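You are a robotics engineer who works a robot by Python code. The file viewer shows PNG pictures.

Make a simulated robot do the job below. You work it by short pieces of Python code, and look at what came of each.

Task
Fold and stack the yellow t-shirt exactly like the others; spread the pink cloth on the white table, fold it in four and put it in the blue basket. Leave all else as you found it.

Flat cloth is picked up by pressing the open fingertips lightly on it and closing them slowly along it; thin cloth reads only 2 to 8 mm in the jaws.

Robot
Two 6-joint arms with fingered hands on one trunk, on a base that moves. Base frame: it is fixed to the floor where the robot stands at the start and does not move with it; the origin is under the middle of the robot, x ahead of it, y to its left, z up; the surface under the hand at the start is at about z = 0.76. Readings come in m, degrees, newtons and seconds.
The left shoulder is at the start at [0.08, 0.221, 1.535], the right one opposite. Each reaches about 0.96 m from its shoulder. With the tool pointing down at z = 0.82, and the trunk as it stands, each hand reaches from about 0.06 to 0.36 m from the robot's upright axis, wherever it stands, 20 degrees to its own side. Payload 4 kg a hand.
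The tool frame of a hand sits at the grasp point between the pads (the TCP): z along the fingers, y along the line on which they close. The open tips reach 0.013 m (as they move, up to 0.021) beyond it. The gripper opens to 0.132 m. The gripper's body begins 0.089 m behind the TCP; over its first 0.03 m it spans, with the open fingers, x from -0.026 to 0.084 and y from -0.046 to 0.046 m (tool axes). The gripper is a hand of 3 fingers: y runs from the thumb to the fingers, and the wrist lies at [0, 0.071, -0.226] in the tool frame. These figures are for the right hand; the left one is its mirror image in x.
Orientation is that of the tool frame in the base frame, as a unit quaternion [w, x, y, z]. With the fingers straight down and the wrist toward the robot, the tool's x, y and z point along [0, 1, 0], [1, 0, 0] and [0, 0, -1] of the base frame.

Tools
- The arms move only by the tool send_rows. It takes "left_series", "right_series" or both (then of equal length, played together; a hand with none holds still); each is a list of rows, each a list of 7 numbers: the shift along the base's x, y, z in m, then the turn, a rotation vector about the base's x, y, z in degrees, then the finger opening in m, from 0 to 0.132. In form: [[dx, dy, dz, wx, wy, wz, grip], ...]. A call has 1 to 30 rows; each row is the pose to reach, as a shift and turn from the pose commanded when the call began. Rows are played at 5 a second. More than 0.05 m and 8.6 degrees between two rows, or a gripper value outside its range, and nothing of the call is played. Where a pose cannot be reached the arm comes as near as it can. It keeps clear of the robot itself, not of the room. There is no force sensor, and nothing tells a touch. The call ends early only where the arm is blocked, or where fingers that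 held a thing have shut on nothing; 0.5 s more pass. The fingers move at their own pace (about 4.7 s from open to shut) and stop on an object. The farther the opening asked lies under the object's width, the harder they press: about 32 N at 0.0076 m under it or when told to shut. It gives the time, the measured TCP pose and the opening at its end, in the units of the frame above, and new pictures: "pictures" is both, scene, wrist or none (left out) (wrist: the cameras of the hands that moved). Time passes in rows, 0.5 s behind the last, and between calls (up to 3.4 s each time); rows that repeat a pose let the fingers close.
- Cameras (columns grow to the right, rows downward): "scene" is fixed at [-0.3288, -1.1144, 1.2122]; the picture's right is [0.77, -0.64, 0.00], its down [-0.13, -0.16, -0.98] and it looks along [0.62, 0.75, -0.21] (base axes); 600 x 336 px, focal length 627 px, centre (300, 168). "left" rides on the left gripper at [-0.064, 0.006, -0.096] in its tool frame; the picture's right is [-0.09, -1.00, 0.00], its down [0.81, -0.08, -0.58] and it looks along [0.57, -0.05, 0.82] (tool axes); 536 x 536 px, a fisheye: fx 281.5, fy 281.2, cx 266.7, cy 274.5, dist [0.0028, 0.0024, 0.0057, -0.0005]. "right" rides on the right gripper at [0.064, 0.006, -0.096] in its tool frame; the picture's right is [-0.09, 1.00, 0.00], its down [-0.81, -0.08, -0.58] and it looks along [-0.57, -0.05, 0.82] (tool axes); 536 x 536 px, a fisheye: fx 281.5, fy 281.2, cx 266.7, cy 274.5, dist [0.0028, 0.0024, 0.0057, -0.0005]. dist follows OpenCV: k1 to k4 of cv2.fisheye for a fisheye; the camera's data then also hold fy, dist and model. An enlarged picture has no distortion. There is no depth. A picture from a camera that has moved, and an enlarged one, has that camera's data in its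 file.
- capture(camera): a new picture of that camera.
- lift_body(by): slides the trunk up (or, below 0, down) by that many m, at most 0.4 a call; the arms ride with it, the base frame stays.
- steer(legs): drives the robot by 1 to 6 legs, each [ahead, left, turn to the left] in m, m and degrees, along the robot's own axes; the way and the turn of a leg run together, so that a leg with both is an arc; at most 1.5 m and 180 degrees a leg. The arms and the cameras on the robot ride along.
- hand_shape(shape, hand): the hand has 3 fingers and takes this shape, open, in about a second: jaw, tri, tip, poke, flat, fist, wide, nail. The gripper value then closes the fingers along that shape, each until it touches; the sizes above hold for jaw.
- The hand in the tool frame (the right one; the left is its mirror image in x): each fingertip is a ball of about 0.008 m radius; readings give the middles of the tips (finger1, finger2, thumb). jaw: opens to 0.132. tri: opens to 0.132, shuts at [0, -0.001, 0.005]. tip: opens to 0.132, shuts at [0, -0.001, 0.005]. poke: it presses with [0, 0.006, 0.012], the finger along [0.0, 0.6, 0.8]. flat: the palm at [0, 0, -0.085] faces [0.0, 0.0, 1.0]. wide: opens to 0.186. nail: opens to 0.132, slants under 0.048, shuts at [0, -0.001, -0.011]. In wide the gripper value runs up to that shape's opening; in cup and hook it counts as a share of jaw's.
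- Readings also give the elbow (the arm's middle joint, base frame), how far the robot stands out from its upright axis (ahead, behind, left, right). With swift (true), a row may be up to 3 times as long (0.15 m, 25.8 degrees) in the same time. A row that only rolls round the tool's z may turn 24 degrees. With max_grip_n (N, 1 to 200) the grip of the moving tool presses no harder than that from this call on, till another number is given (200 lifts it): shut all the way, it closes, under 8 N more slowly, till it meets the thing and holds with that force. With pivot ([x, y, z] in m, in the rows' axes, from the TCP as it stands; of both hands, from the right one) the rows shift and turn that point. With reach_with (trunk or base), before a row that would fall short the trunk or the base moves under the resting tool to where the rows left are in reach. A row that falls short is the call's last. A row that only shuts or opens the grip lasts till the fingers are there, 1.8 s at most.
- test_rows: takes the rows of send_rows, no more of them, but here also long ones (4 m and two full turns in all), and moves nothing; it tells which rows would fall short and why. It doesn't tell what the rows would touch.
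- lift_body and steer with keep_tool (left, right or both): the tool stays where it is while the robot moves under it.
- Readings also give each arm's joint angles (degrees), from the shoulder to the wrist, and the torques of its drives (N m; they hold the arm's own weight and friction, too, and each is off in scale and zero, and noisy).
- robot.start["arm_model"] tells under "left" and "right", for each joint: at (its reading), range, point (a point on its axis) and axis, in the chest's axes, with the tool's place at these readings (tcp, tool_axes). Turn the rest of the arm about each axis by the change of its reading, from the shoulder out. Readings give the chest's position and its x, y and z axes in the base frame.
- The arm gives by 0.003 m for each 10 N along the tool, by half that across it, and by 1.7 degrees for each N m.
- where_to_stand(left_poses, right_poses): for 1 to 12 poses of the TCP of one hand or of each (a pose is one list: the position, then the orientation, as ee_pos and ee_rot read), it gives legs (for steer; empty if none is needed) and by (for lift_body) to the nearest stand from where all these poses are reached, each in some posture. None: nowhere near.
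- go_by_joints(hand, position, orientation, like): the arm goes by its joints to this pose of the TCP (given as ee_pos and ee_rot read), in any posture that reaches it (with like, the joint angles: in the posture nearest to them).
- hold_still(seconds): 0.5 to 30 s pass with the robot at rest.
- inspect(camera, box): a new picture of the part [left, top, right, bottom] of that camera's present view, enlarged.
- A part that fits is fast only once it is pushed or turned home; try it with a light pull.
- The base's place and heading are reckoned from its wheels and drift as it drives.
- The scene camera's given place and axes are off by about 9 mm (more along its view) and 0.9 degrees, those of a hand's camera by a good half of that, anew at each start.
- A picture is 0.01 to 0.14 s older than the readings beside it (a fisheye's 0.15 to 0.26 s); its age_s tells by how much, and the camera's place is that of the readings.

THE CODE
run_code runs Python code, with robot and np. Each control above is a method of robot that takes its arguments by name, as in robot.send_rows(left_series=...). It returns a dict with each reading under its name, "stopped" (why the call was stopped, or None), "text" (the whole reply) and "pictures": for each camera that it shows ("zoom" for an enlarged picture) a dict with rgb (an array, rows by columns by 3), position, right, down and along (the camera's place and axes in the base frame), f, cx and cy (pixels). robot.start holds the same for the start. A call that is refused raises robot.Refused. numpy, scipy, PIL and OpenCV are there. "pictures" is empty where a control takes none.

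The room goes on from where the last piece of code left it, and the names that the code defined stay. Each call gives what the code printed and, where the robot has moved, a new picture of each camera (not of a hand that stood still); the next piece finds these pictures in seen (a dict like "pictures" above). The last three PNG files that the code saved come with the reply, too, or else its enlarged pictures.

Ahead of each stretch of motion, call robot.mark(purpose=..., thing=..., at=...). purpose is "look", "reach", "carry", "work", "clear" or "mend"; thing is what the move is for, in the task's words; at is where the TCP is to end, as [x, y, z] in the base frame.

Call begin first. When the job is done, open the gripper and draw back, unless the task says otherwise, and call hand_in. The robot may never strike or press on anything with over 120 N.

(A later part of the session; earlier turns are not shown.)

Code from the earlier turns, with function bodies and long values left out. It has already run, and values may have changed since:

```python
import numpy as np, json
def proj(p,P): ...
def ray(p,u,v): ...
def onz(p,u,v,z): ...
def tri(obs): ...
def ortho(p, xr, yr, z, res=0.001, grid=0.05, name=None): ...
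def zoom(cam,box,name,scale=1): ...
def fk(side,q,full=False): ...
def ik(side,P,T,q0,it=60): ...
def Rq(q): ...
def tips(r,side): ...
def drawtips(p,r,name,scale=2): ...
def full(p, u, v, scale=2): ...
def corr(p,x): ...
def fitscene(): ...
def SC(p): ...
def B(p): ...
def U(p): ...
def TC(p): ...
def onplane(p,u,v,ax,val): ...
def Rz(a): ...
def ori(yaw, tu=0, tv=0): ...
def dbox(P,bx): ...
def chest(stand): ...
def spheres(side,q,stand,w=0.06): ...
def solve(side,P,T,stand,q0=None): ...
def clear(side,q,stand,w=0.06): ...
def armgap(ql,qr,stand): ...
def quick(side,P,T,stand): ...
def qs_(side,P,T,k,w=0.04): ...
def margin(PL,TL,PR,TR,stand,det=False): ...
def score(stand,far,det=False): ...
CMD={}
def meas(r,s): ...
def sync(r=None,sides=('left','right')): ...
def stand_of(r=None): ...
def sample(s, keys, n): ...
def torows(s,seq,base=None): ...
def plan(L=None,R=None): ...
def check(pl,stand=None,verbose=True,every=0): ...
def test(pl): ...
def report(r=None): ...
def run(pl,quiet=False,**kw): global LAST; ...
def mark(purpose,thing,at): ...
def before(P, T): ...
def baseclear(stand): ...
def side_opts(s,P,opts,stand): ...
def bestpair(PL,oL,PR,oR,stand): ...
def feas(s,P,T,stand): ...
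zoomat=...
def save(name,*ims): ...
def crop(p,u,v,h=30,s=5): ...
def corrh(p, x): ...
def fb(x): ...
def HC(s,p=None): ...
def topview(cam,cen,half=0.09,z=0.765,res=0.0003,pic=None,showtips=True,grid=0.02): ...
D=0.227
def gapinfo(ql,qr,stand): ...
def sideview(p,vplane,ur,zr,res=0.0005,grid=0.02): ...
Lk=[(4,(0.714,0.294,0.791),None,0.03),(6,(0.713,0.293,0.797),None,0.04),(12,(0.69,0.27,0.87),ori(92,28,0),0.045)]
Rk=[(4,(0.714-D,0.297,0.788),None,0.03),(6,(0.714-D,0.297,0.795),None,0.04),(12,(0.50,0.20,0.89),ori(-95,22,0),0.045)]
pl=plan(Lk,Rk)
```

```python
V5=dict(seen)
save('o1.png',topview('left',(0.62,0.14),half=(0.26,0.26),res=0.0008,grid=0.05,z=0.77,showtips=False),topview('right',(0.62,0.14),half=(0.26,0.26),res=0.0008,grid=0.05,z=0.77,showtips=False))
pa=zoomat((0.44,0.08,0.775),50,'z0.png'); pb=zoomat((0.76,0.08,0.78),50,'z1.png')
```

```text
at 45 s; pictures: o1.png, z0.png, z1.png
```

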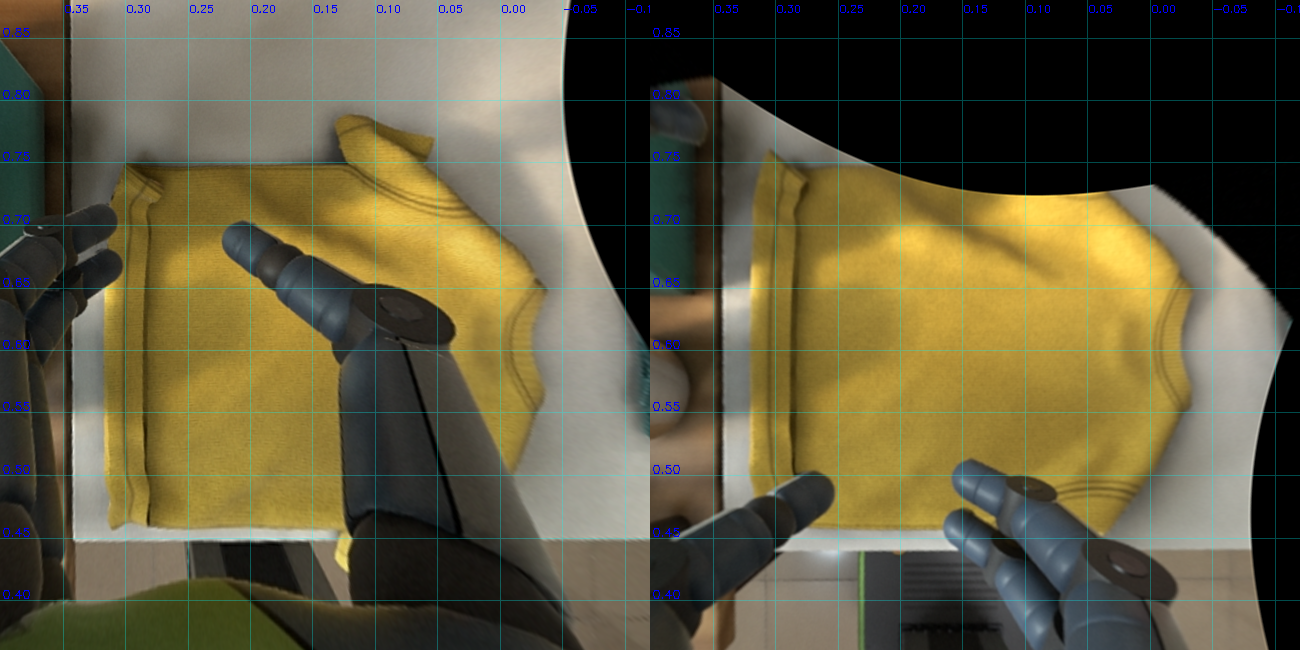

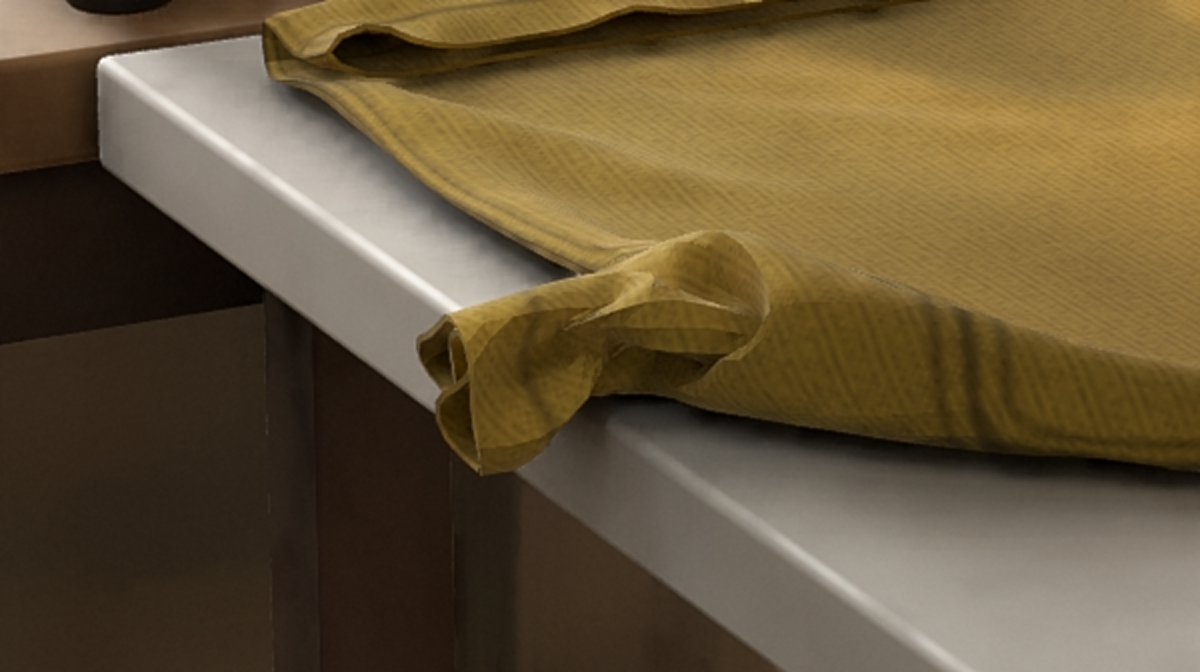

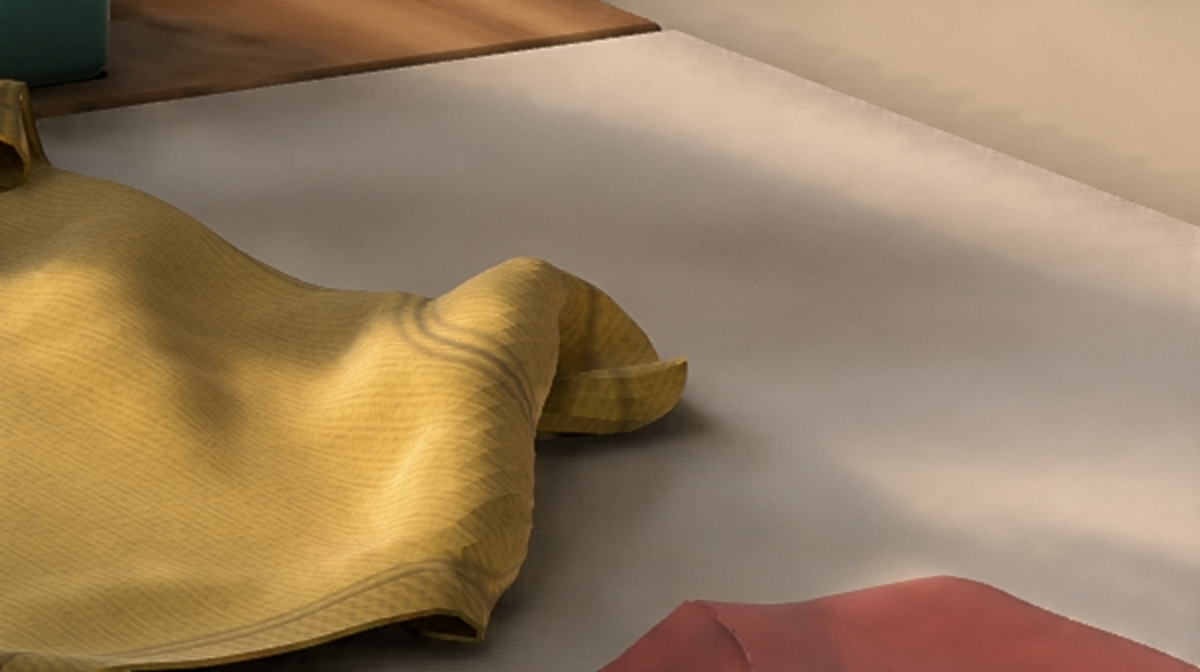

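```python
mark('mend','yellow t-shirt',(0.77,0.06,0.83))
LAST=robot.lift_body(by=-0.17,keep_tool='both'); report(); sync()
Lk=[(11,(0.765,0.065,0.835),ori(95,22),0.04)]
Rk=[(11,(0.415,0.085,0.84),ori(-90,8),0.04)]
pl=plan(Lk,Rk); w=check(pl,every=5)
if w['l_shelf'][0]>0.012 and w['r_err'][0]>-0.002 and w['l_err'][0]>-0.002 and w['gap'][0]>0:
    r=run(pl); pa=zoomat((0.44,0.08,0.79),50,'z0.png'); pb=zoomat((0.76,0.08,0.79),50,'z1.png')
```

```text
left pos [0.6901, 0.2712, 0.8713] off [0.1 1.2 1.3] mm 0.3 deg grip 0.0436 tipz [0.8713, 0.8603, 0.8683] q [6.3, 2.1, 0.0, 108.4, 43.2, -86.7, 82.3] tau [0.31, 10.6, -0.84, 7.1, 0.26, 0.48, -0.07]
right pos [0.4994, 0.2004, 0.8908] off [-0.6  0.4  0.8] mm 0.5 deg grip 0.0436 tipz [0.8891, 0.8797, 0.8885] q [-52.4, -3.0, 0.0, 118.9, 7.0, -70.0, 139.7] tau [-1.04, 7.74, 0.54, 7.52, -0.19, 0.67, 0.11]
t 48.3 stopped None stand [ 0.118  0.078 -0.3    1.359]
1 [  6.   2.   0. 108.  43. -87.  82.] [-53.  -3.   0. 118.   7. -70. 140.]
6 [ -9.  10.   0.  96.  37. -75.  95.] [-47. -13.   0. 125.  18. -73. 135.]
11 [-19.  19.   0.  81.  33. -67. 102.] [-41. -20.   0. 128.  26. -76. 128.]
11 rows {'l_err': (-0.0, 11), 'l_step': (-0.03, 6), 'l_turn': (-0.914, 6), 'l_dq': (-3.957, 7), 'l_lim': (28.462, 1), 'l_shelf': (0.047, 11), 'l_box': (0.044, 1), 'r_err': (-0.0, 11), 'r_step': (-0.021, 6), 'r_turn': (-2.07, 6), 'r_dq': (-2.579, 6), 'r_lim': (19.09, 11), 'gap': (0.032, 5)}
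left pos [0.7648, 0.0641, 0.8348] off [-0.2 -0.9 -0.2] mm 0.5 deg grip 0.0396 tipz [0.8343, 0.8245, 0.8327] q [-19.3, 19.3, 0.0, 81.2, 32.0, -66.2, 102.5] tau [0.05, 15.69, -0.83, 7.77, 0.07, 0.53, -0.07]
right pos [0.4156, 0.0856, 0.8403] off [0.6 0.6 0.3] mm 0.3 deg grip 0.0406 tipz [0.8372, 0.8334, 0.8364] q [-39.9, -20.3, 0.0, 128.4, 26.1, -76.4, 127.8] tau [-0.99, 2.04, 0.52, 7.1, 0.18, 0.63, 0.11]
t 51.7 stopped None stand [ 0.118  0.078 -0.3    1.359]
at 52 s; pictures: scene, right, left, z0.png, z1.png
```

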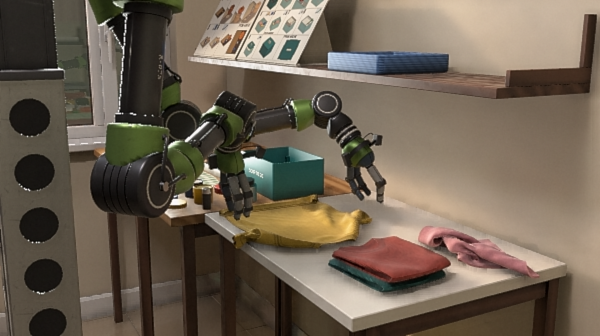

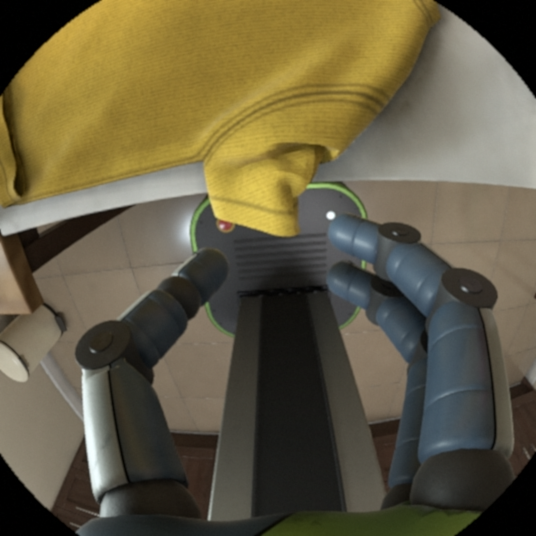

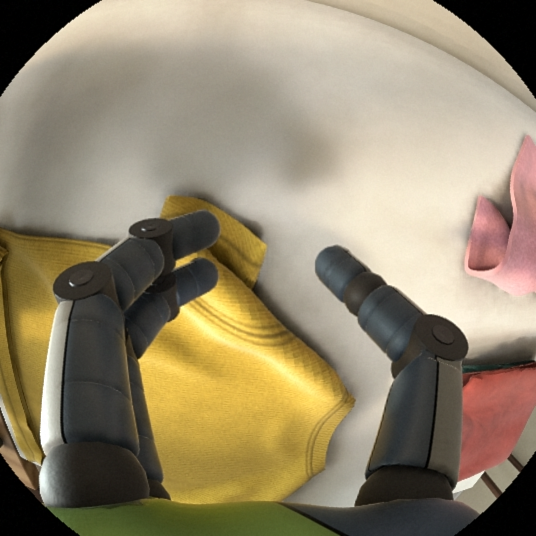

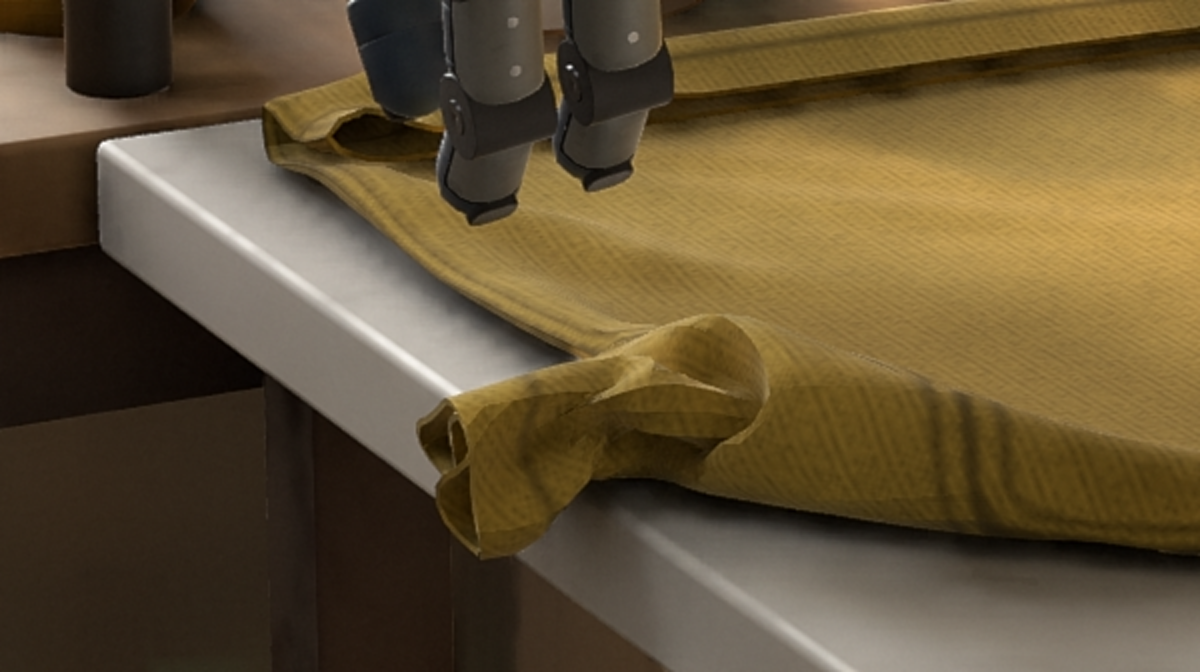

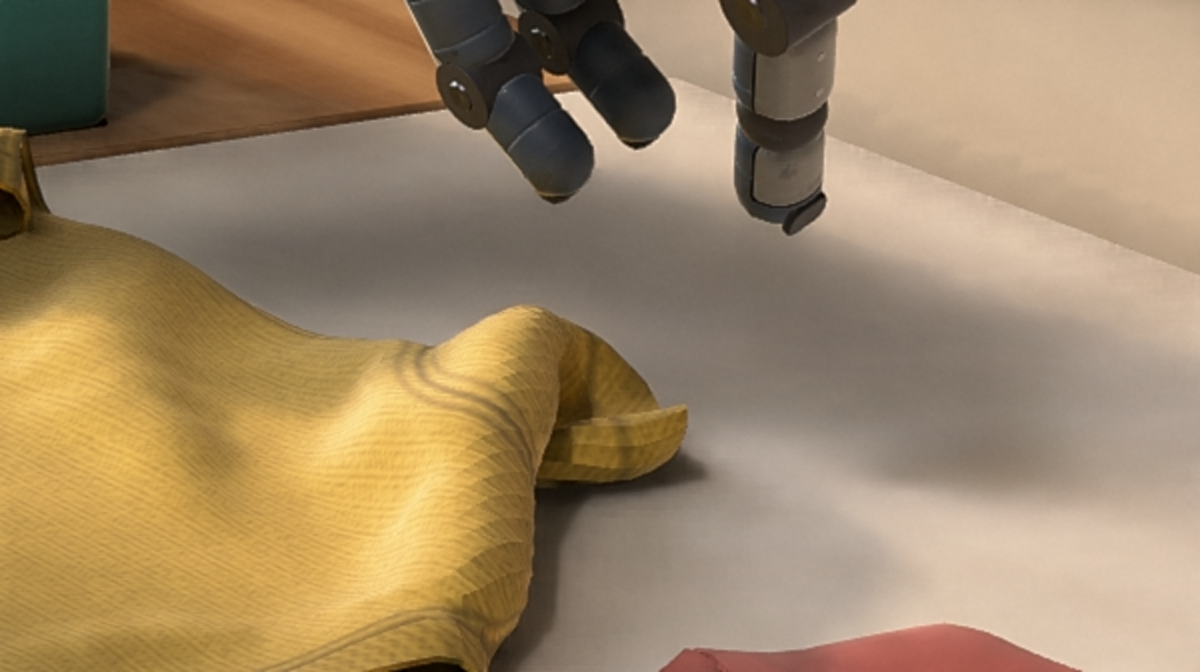

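```python
def hz(cam,box,name,scale=2):
    p=zoom(cam,box,name,scale); return HC(cam,p)
ra=hz('right',[185,100,365,280],'z0.png'); lb=hz('left',[140,170,320,350],'z1.png')
print('far tip',tri([(pb,686/2,405/2),(HC('left'),268,246)]))
print('near cuff top corner',tri([(pa,455/2,405/2),(HC('right'),298,234)]))
print('near cuff lower corner',tri([(pa,420/2,425/2),(HC('right'),214,219)]))
```

```text
far tip (array([0.767, 0.06 , 0.779]), [0.000295290286700628, 0.0002952902867004444])
near cuff top corner (array([0.409, 0.074, 0.783]), [0.0013191082657687436, 0.0013191082657687055])
near cuff lower corner (array([0.42 , 0.126, 0.763]), [0.0015882658459132801, 0.0015882658459131808])
at 52 s; pictures: z0.png, z1.png
```

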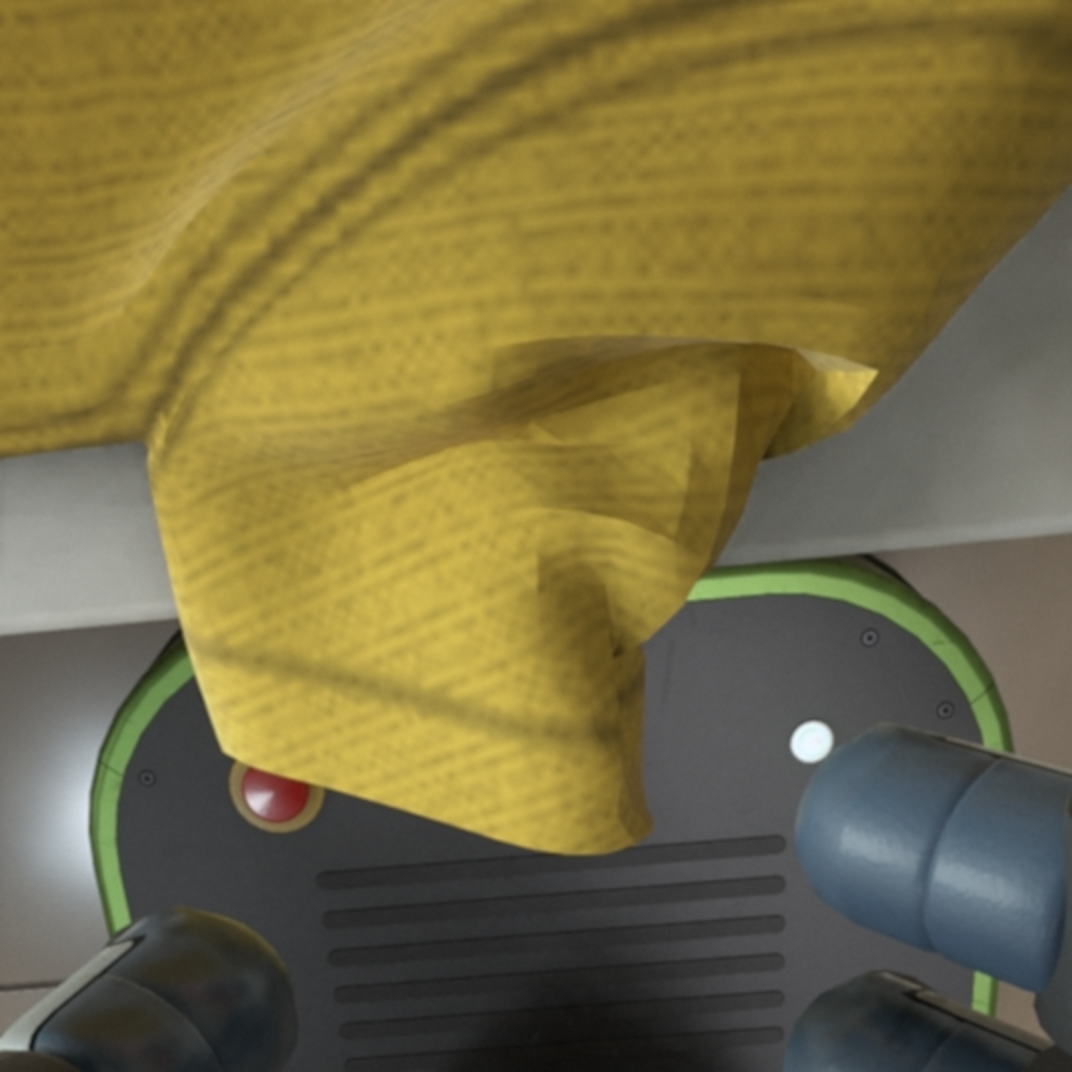

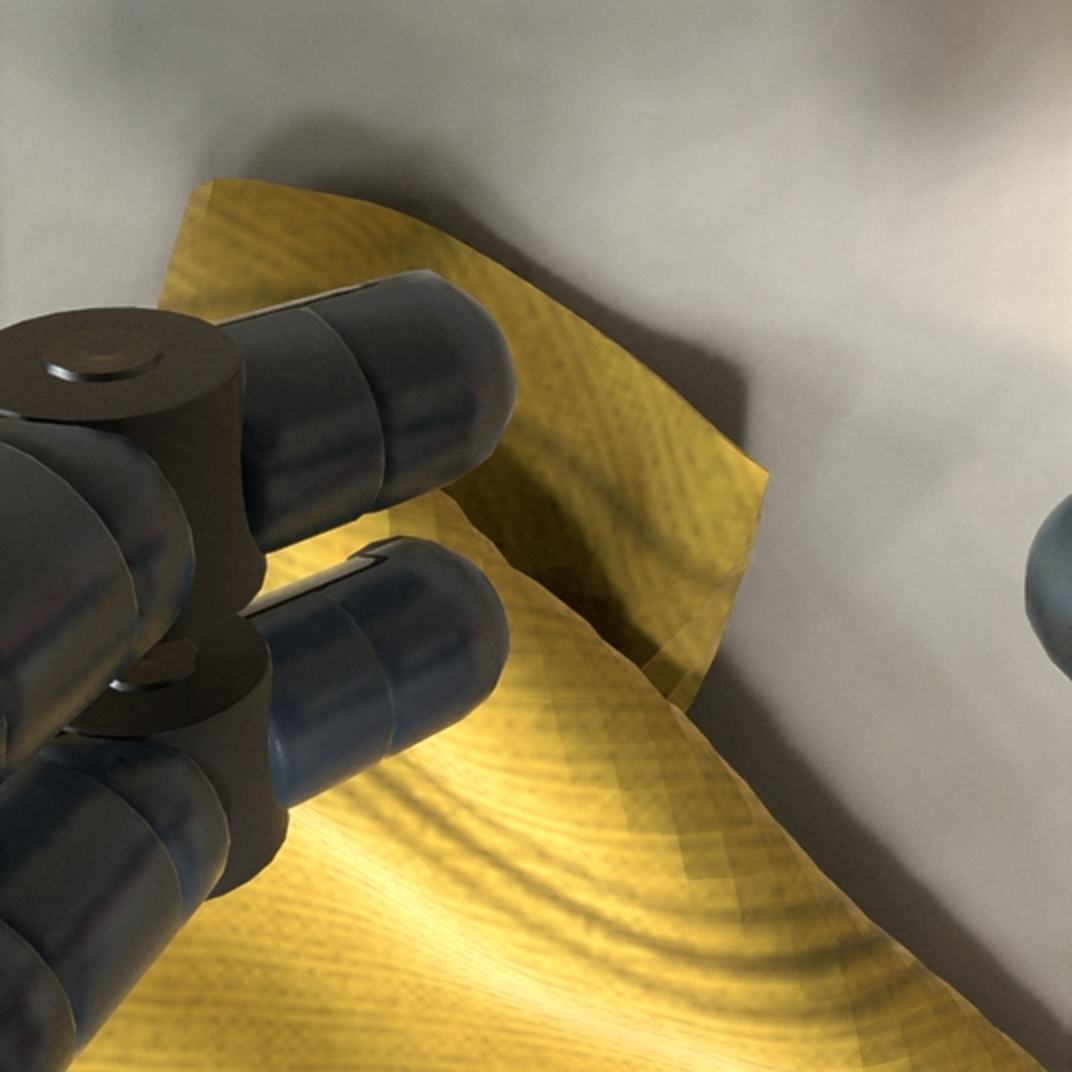

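```python
def tiploc(s,which,w):
    h=w/2+0.008; sg=1 if s=='right' else -1
    return np.array({'f1':(sg*0.012,h,0.005),'f2':(-sg*0.012,h,0.005),'f':(0,h,0.005),'th':(0,-h-0.001,0.004)}[which])
def at_tip(s,which,w,T,P): return np.array(P,float)-T@tiploc(s,which,w)
TLd=ori(85,22,-10); wl=0.04
c0=(0.766,0.073)
Lk=[(6,at_tip('left','f2',wl,TLd,(c0[0]+0.004,c0[1]-0.002,0.79)),TLd,wl),(10,at_tip('left','f2',wl,TLd,(*c0,0.770)),TLd,wl)]
TRn=ori(-100,5)
Rk=[(5,(0.419,0.078,0.805),TRn,0.04),(9,(0.419,0.078,0.775),TRn,0.04),(17,None,None,0.0),(19,None,None,0.0)]
pl=plan(Lk,Rk); w=check(pl,every=6)
print([ (pl['left'][-1][0]+TLd@tiploc('left',k,wl)).round(3) for k in('f1','f2','th')])
mark('mend','yellow t-shirt',(0.419,0.078,0.775))
r=run(pl); pa=zoomat((0.44,0.08,0.79),50,'z0.png'); pb=zoomat((0.76,0.08,0.79),50,'z1.png')
```

```text
1 [-18.  19.   0.  80.  34. -67. 101.] [-40. -20.   0. 128.  26. -76. 129.]
7 [-16.  22.   0.  68.  48. -66.  82.] [-39. -21.   0. 120.  25. -65. 133.]
13 [-16.  22.   0.  66.  48. -64.  80.] [-39. -21.   0. 118.  25. -64. 132.]
19 [-16.  22.   0.  66.  48. -64.  80.] [-39. -21.   0. 118.  25. -64. 132.]
19 rows {'l_err': (-0.0, 19), 'l_step': (-0.009, 4), 'l_turn': (-3.051, 3), 'l_dq': (-4.485, 4), 'l_lim': (48.322, 5), 'l_shelf': (0.048, 1), 'r_err': (-0.0, 19), 'r_step': (-0.01, 7), 'r_turn': (-3.09, 3), 'r_dq': (-2.053, 3), 'r_lim': (19.443, 1), 'gap': (0.057, 1)}
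[array([0.788, 0.072, 0.779]), array([0.766, 0.073, 0.77 ]), array([0.77 , 0.016, 0.783])]
left pos [0.7719, 0.0445, 0.7836] off [-0.1 -1.2  0.6] mm 0.4 deg grip 0.0399 tipz [0.7804, 0.7705, 0.7846] q [-16.6, 22.4, 0.0, 66.4, 47.8, -64.0, 81.1] tau [0.14, 14.71, -0.81, 6.3, 0.13, 0.04, 0.08]
right pos [0.419, 0.079, 0.775] off [-0.  1.  0.] mm 0.5 deg grip 0.0106 tipz [0.7732, 0.77, 0.7756] q [-38.3, -21.6, 0.0, 118.4, 25.8, -63.8, 132.0] tau [-0.62, 1.47, 0.62, 7.42, 0.17, 0.54, 0.13]
t 56.2 stopped None stand [ 0.118  0.078 -0.3    1.359]
at 56 s; pictures: scene, right, left, z0.png, z1.png
```

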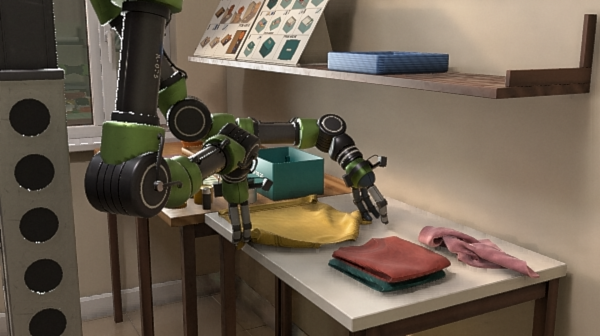

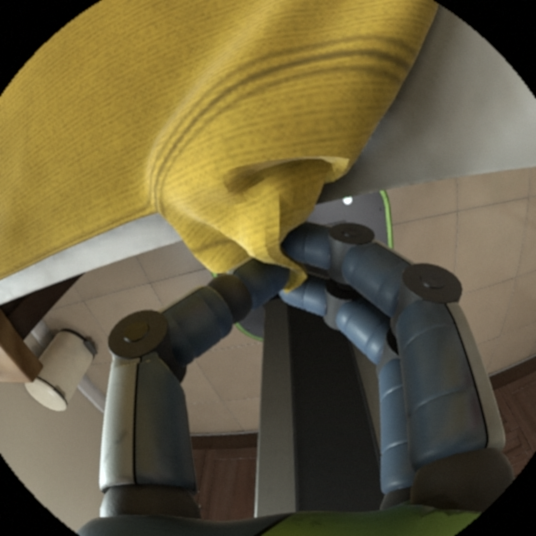

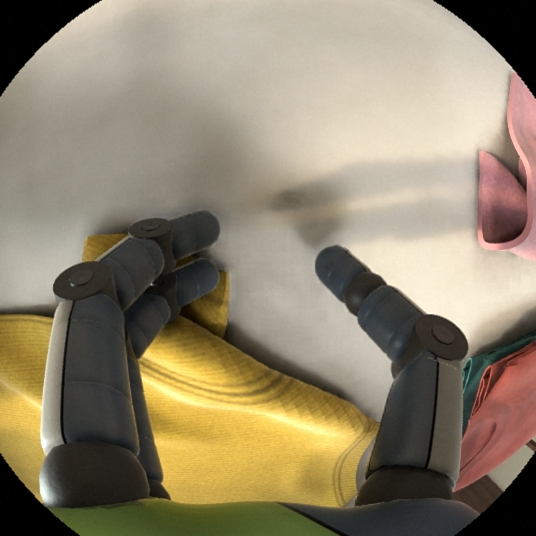

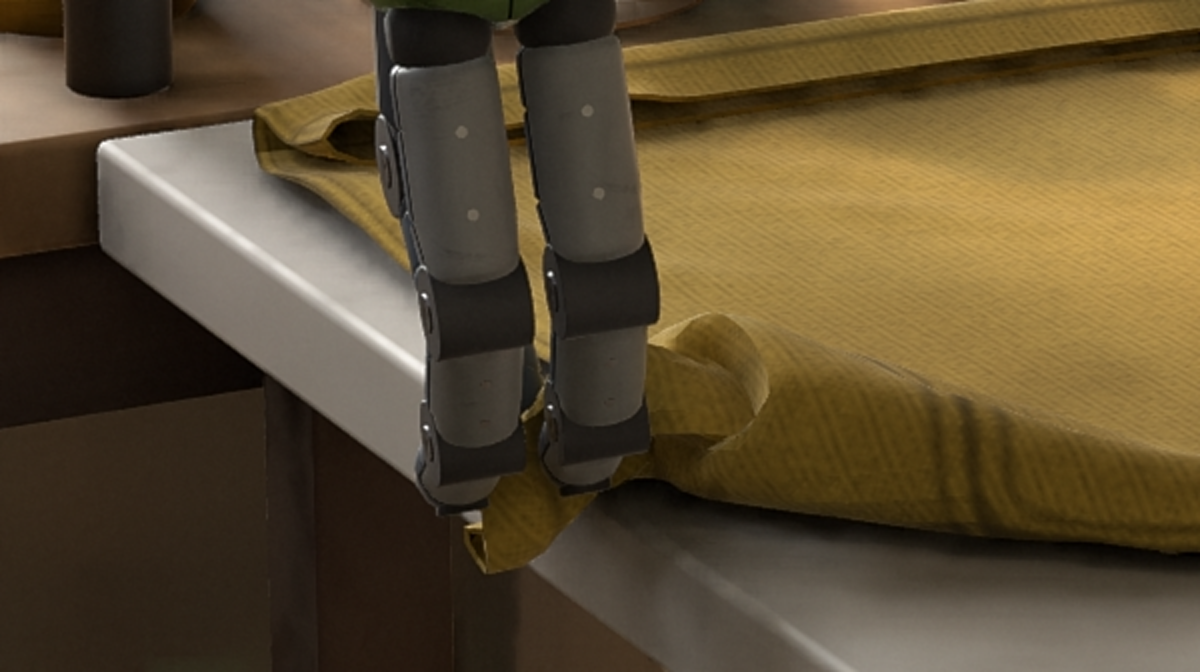

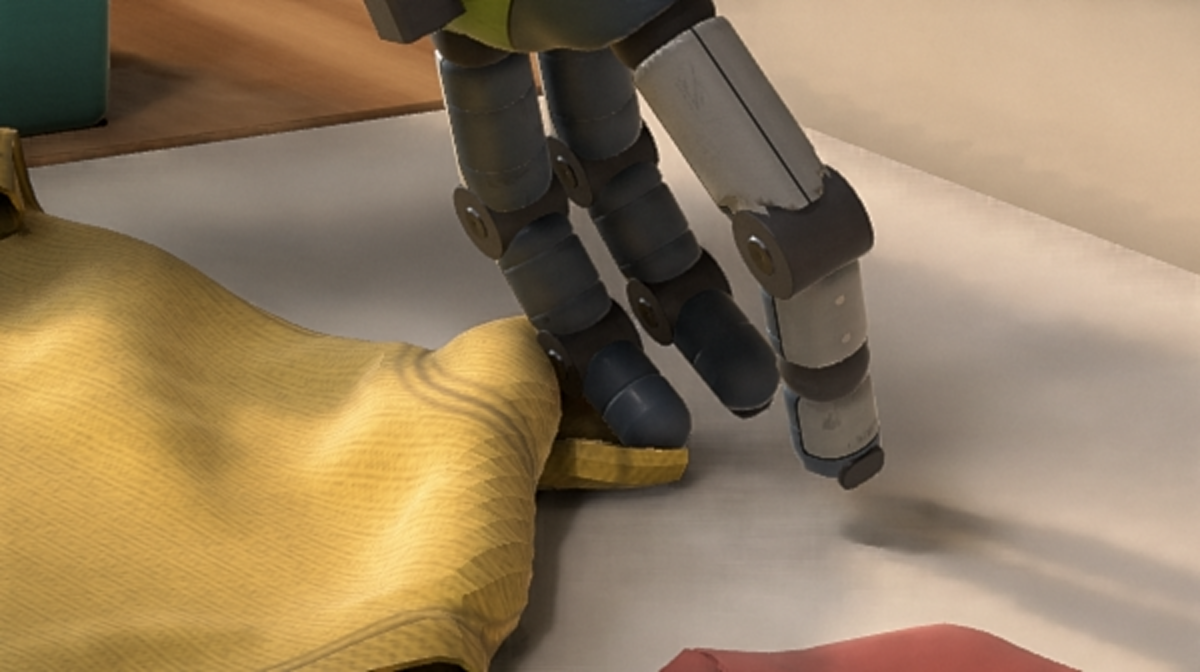

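```python
mark('mend','yellow t-shirt',(0.85,0.0,0.782))
Lk=[(1,at_tip('left','f2',wl,TLd,(*c0,0.7685)),TLd,wl),(7,at_tip('left','f2',wl,TLd,(0.815,0.05,0.7685)),TLd,wl),(13,at_tip('left','f2',wl,TLd,(0.845,0.03,0.7685)),TLd,wl)]
Rk=[(1,None,None,0),(7,(0.408,0.064,0.785),ori(-104,5),0),(13,(0.40,0.046,0.785),ori(-110,5),0)]
pl=plan(Lk,Rk); w=check(pl,every=6)
if w['l_err'][0]>-0.002:
    r=run(pl); pa=zoomat((0.62,0.08,0.78),100,'z0.png'); pb=zoomat((0.80,0.05,0.79),50,'z1.png')
```

```text
1 [-16.  22.   0.  66.  48. -64.  80.] [-39. -21.   0. 118.  25. -64. 132.]
7 [-17.  34.   0.  47.  51. -59.  74.] [-39. -25.   0. 122.  23. -62. 137.]
13 [-18.  46.   0.  25.  57. -52.  65.] [-38. -28.   0. 124.  21. -59. 141.]
13 rows {'l_err': (-0.0, 13), 'l_step': (-0.012, 5), 'l_turn': (-0.0, 1), 'l_dq': (-4.545, 11), 'l_lim': (23.399, 13), 'l_shelf': (0.06, 13), 'r_err': (-0.0, 13), 'r_step': (-0.005, 5), 'r_turn': (-1.333, 10), 'r_dq': (-1.043, 10), 'r_lim': (23.174, 13), 'gap': (0.099, 1)}
left pos [0.8513, 0.0019, 0.7835] off [ 0.3 -0.7  2. ] mm 0.7 deg grip 0.0389 tipz [0.7804, 0.7704, 0.7843] q [-18.4, 46.2, 0.0, 25.2, 55.7, -51.8, 66.7] tau [-0.48, 18.18, -0.96, 3.91, -0.04, 0.33, -0.09]
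right pos [0.3999, 0.0466, 0.7851] off [-0.1  0.6  0.1] mm 0.2 deg grip 0.0102 tipz [0.7832, 0.78, 0.7857] q [-37.2, -28.2, 0.0, 124.1, 21.2, -59.4, 140.6] tau [-0.74, -0.48, 0.64, 7.26, 0.26, 0.41, 0.18]
t 59.4 stopped None stand [ 0.118  0.078 -0.3    1.359]
at 59 s; pictures: scene, right, left, z0.png, z1.png
```

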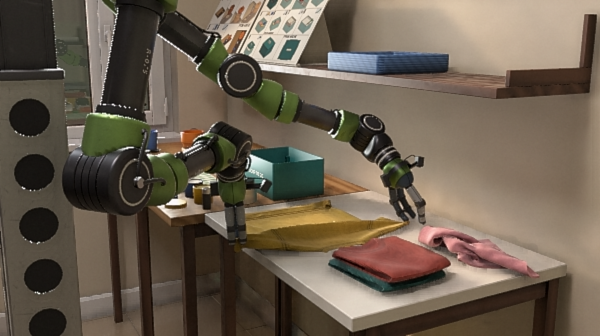

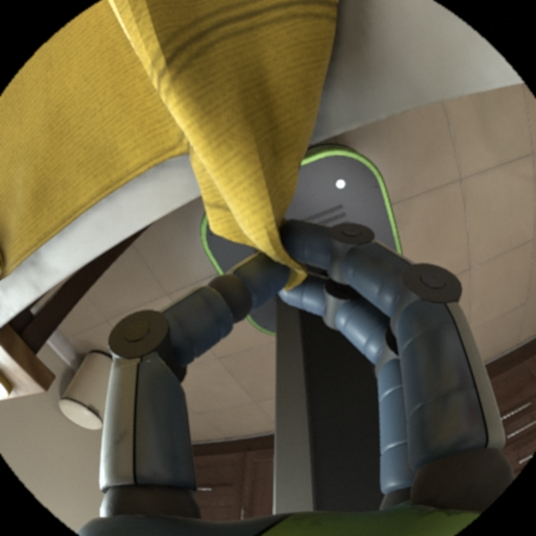

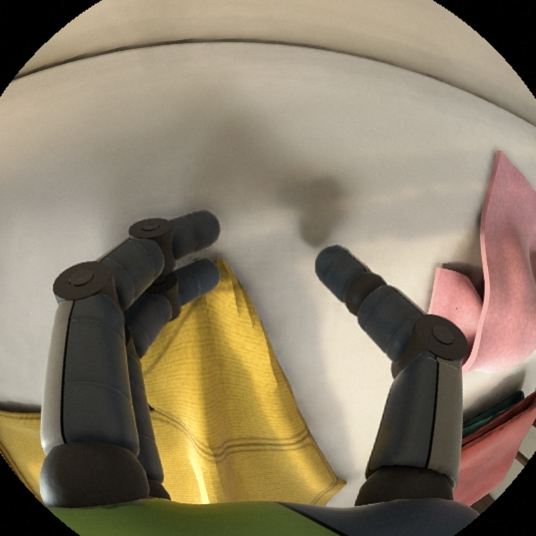

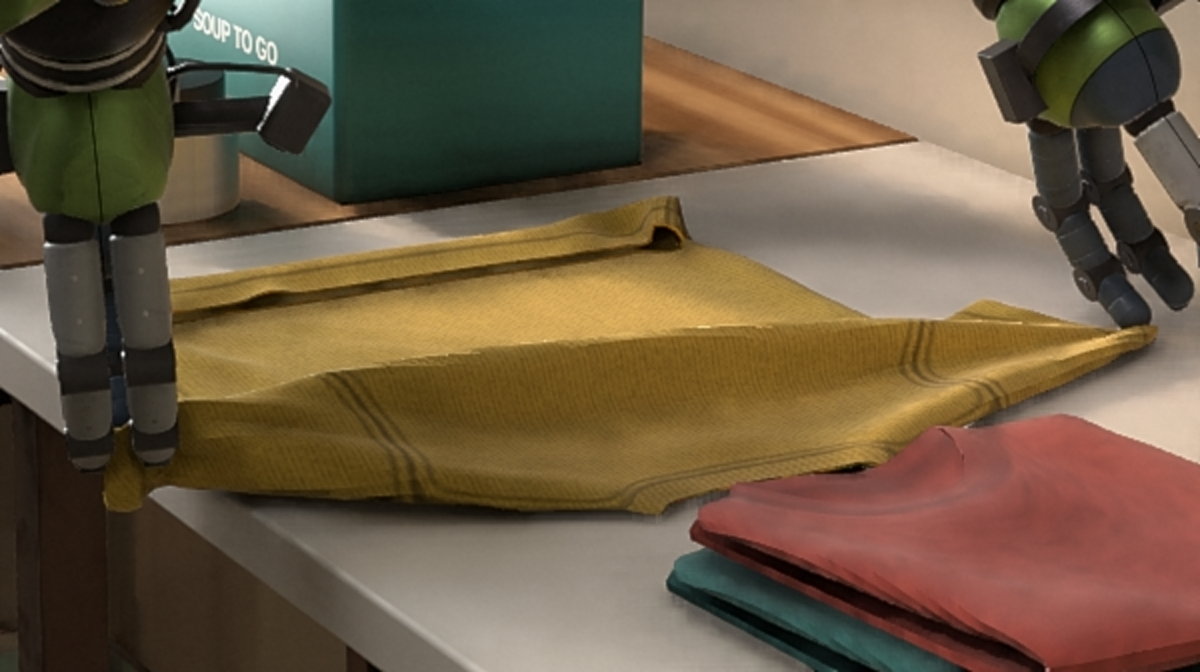

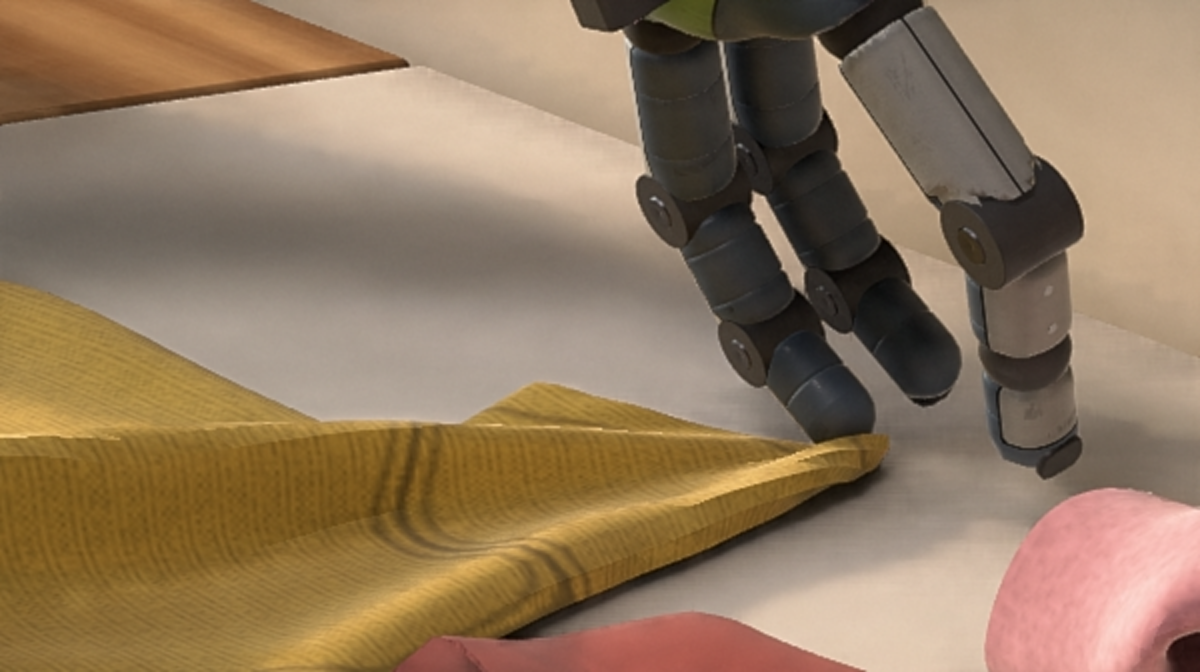

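```python
mark('mend','yellow t-shirt',(0.64,-0.02,0.85))
Lk=[(3,CMD['left'][0]+[-0.008,0,0.025],TLd,wl),(12,(0.655,0.01,0.865),ori(90,24,-6),wl)]
pl=plan(Lk,None); w=check(pl,every=6)
r=run(pl); pa=zoomat((0.62,0.08,0.78),100,'z0.png')
save('o1.png',topview('left',(0.64,0.12),half=(0.27,0.27),res=0.0006,grid=0.05,z=0.767,showtips=False))
```

```text
1 [-18.  44.   0.  29.  55. -54.  68.] [-38. -28.   0. 124.  21. -59. 141.]
7 [-21.  21.   0.  77.  41. -66.  94.] [-38. -28.   0. 124.  21. -59. 141.]
12 [-28.   6.   0. 102.  32. -68. 108.] [-38. -28.   0. 124.  21. -59. 141.]
12 rows {'l_err': (-0.0, 12), 'l_step': (-0.031, 8), 'l_turn': (-0.988, 8), 'l_dq': (-9.798, 6), 'l_lim': (27.309, 1), 'l_shelf': (0.044, 6), 'gap': (0.095, 10)}
left pos [0.6545, 0.0088, 0.8645] off [-0.5 -1.2 -0.5] mm 0.3 deg grip 0.0393 tipz [0.8623, 0.8518, 0.8647] q [-28.3, 6.4, 0.0, 102.0, 31.9, -67.8, 108.6] tau [0.08, 11.48, -0.85, 7.91, 0.09, 0.56, -0.05]
right pos [0.4007, 0.0463, 0.7848] off [ 0.7  0.3 -0.2] mm 0.2 deg grip 0.0102 tipz [0.7829, 0.7797, 0.7854] q [-37.2, -28.1, 0.0, 124.1, 21.1, -59.3, 140.7] tau [-0.76, -0.38, 0.57, 7.61, 0.09, 0.63, 0.15]
t 62.5 stopped None stand [ 0.118  0.078 -0.3    1.359]
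at 62 s; pictures: scene, left, z0.png, o1.png
```

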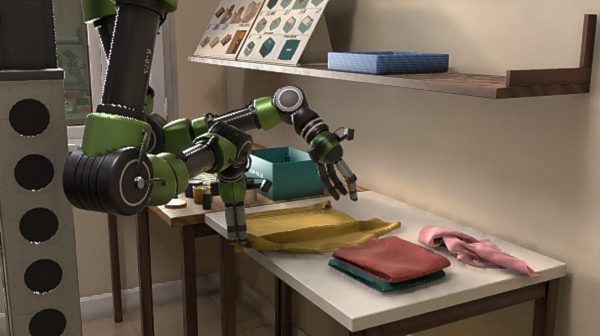

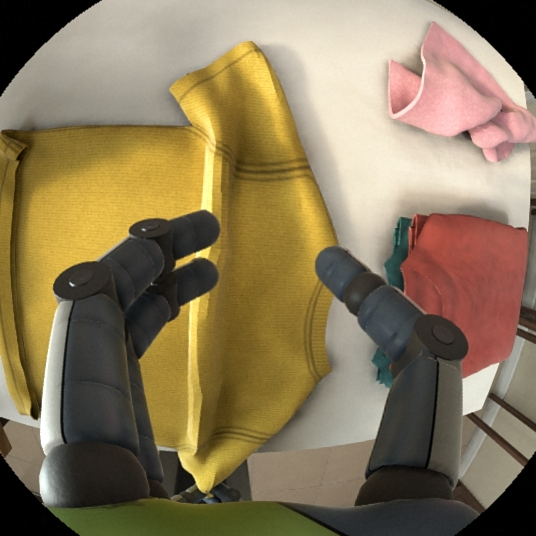

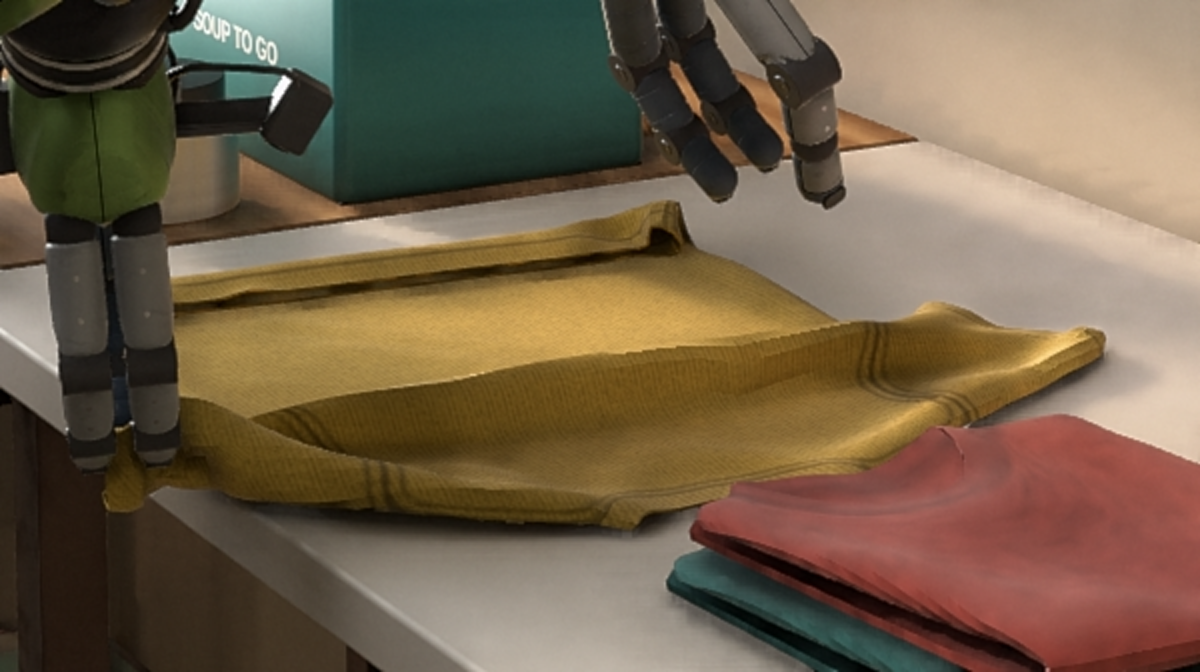

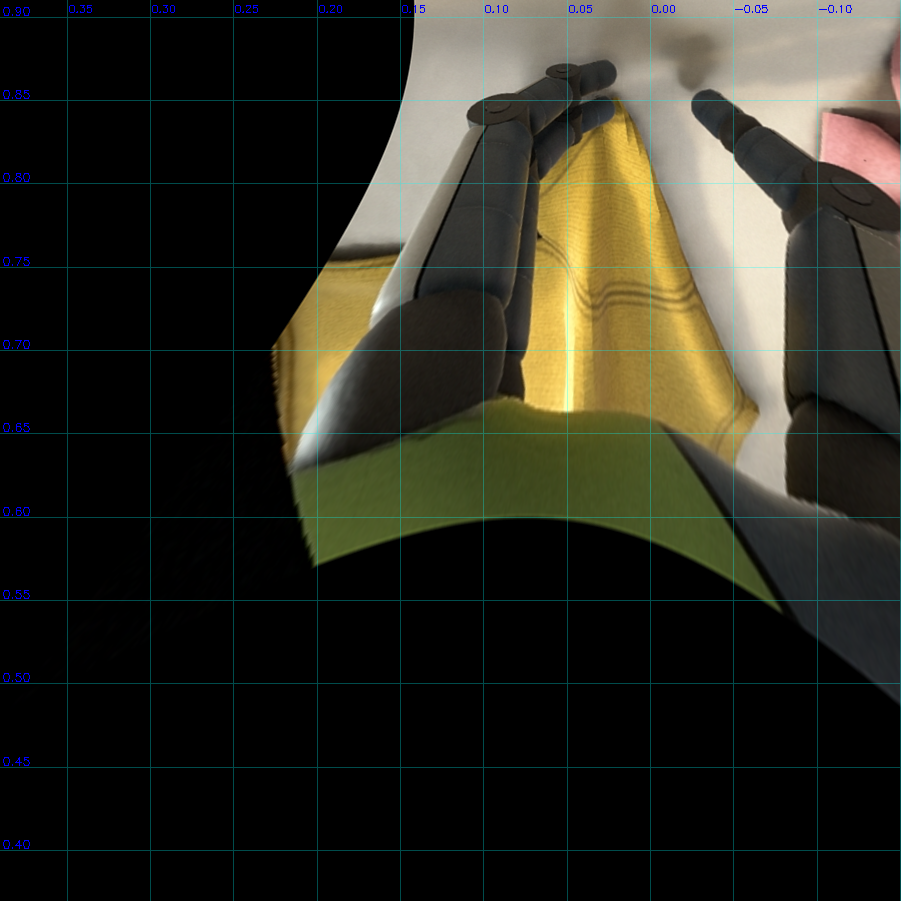

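```python
def cap(cam): return robot.capture(camera=cam)['pictures'][cam]
save('o1.png',topview('left',(0.64,0.12),half=(0.27,0.27),res=0.0006,grid=0.05,z=0.767,showtips=False))
p=zoomat((0.62,0.1,0.77),110)
save('o2.png',ortho(p,(0.37,0.91),(-0.15,0.39),0.767,res=0.0006))
```

```text
at 62 s; pictures: o1.png, o2.png
```

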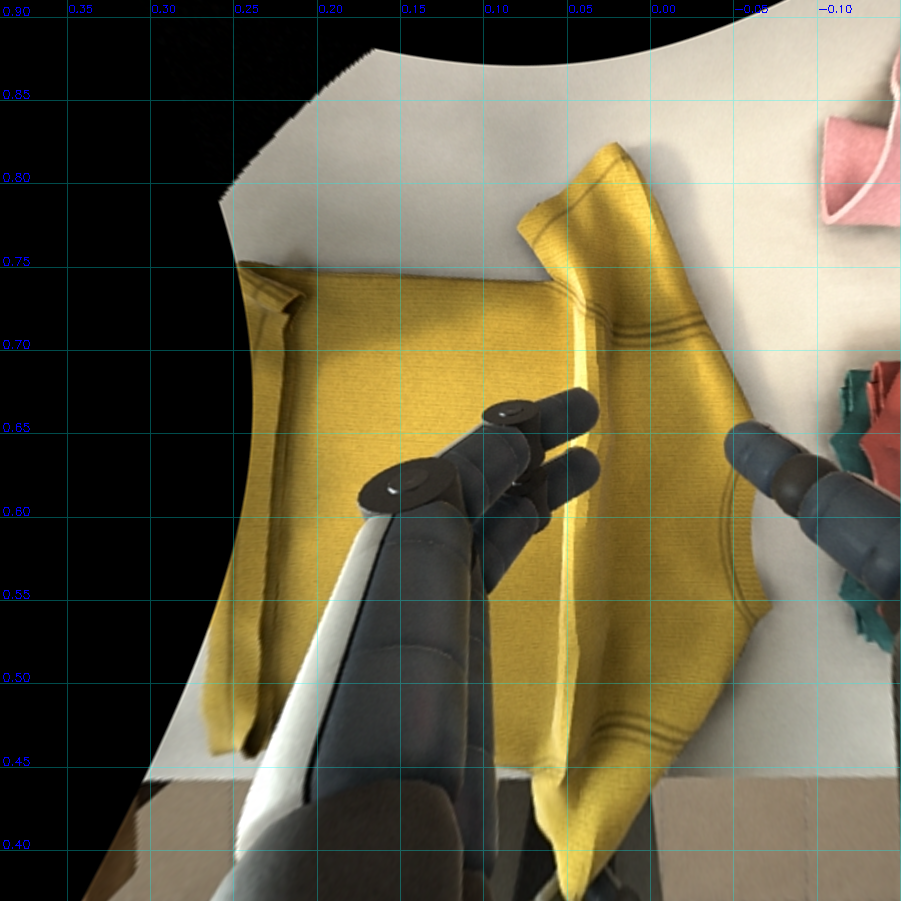

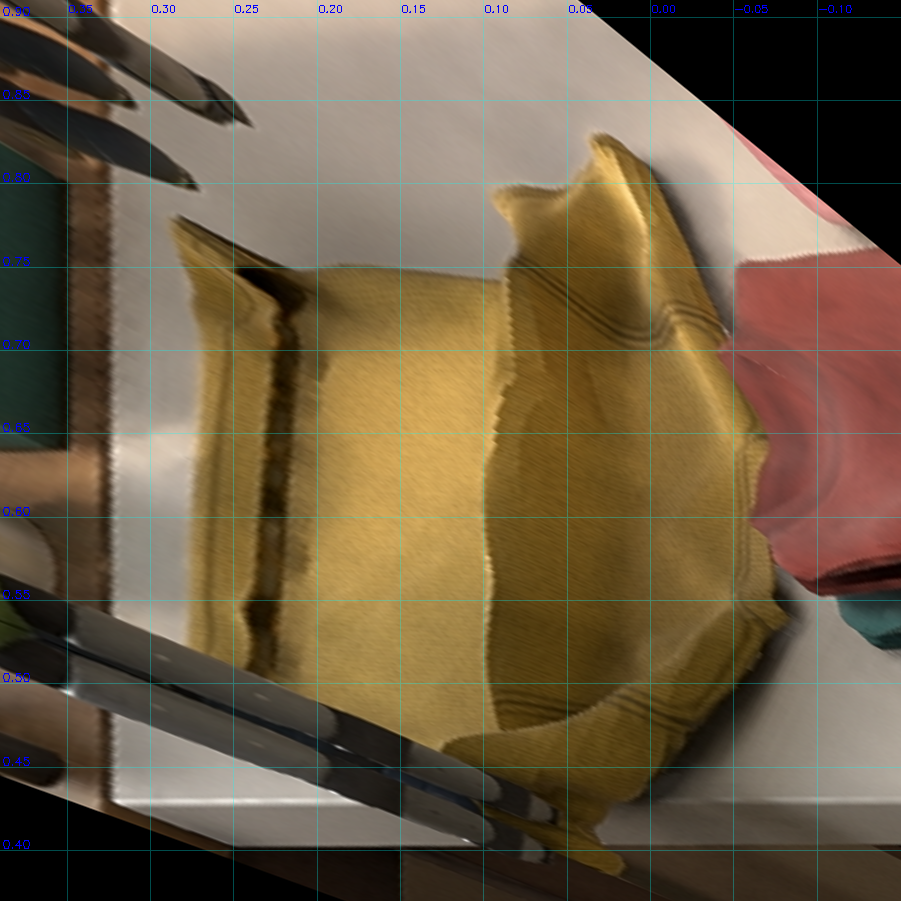

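```python
def GRK(s,which,P,T,w,t): return (t,at_tip(s,which,w,T,P),T,w)
T0=ori(88,1)
Lk=[GRK('left','th',(0.597,-0.002,0.80),T0,0.074,7),GRK('left','th',(0.597,-0.002,0.7705),T0,0.074,11),GRK('left','th',(0.597,-0.002,0.7705),T0,0.074,12),GRK('left','th',(0.597,-0.002,0.7705),T0,0.102,18)]
pl=plan(Lk,None); w=check(pl,every=6)
mark('mend','yellow t-shirt',pl['left'][-1][0])
if w['l_err'][0]>-0.002 and w['gap'][0]>0.01:
    r=run(pl); pa=zoomat((0.62,0.08,0.78),100,'z0.png')
```

```text
1 [-28.   6.   0. 102.  32. -69. 109.] [-38. -28.   0. 124.  21. -59. 141.]
7 [-24.   9.   0.  93.  36. -85. 115.] [-38. -28.   0. 124.  21. -59. 141.]
13 [-24.   9.   0.  89.  37. -81. 112.] [-38. -28.   0. 124.  21. -59. 141.]
18 [-23.   8.   0.  90.  37. -82. 110.] [-38. -28.   0. 124.  21. -59. 141.]
18 rows {'l_err': (-0.0, 18), 'l_step': (-0.018, 4), 'l_turn': (-5.077, 4), 'l_dq': (-3.757, 3), 'l_lim': (30.388, 6), 'gap': (0.078, 9)}
left pos [0.5993, 0.0566, 0.7765] off [ 0.3 -1.4  2. ] mm 0.4 deg grip 0.0937 tipz [0.7702, 0.7703, 0.7705] q [-23.5, 8.3, 0.0, 89.6, 36.5, -81.8, 111.2] tau [0.16, 9.19, -0.96, 5.01, -0.29, -0.04, 0.05]
right pos [0.4003, 0.0464, 0.785] off [0.3 0.4 0. ] mm 0.2 deg grip 0.0102 tipz [0.7831, 0.7799, 0.7856] q [-37.2, -28.1, 0.0, 124.1, 21.1, -59.3, 140.7] tau [-0.66, -0.56, 0.55, 7.34, 0.14, 0.67, 0.11]
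t 66.7 stopped None stand [ 0.118  0.078 -0.3    1.359]
at 67 s; pictures: scene, left, z0.png
```

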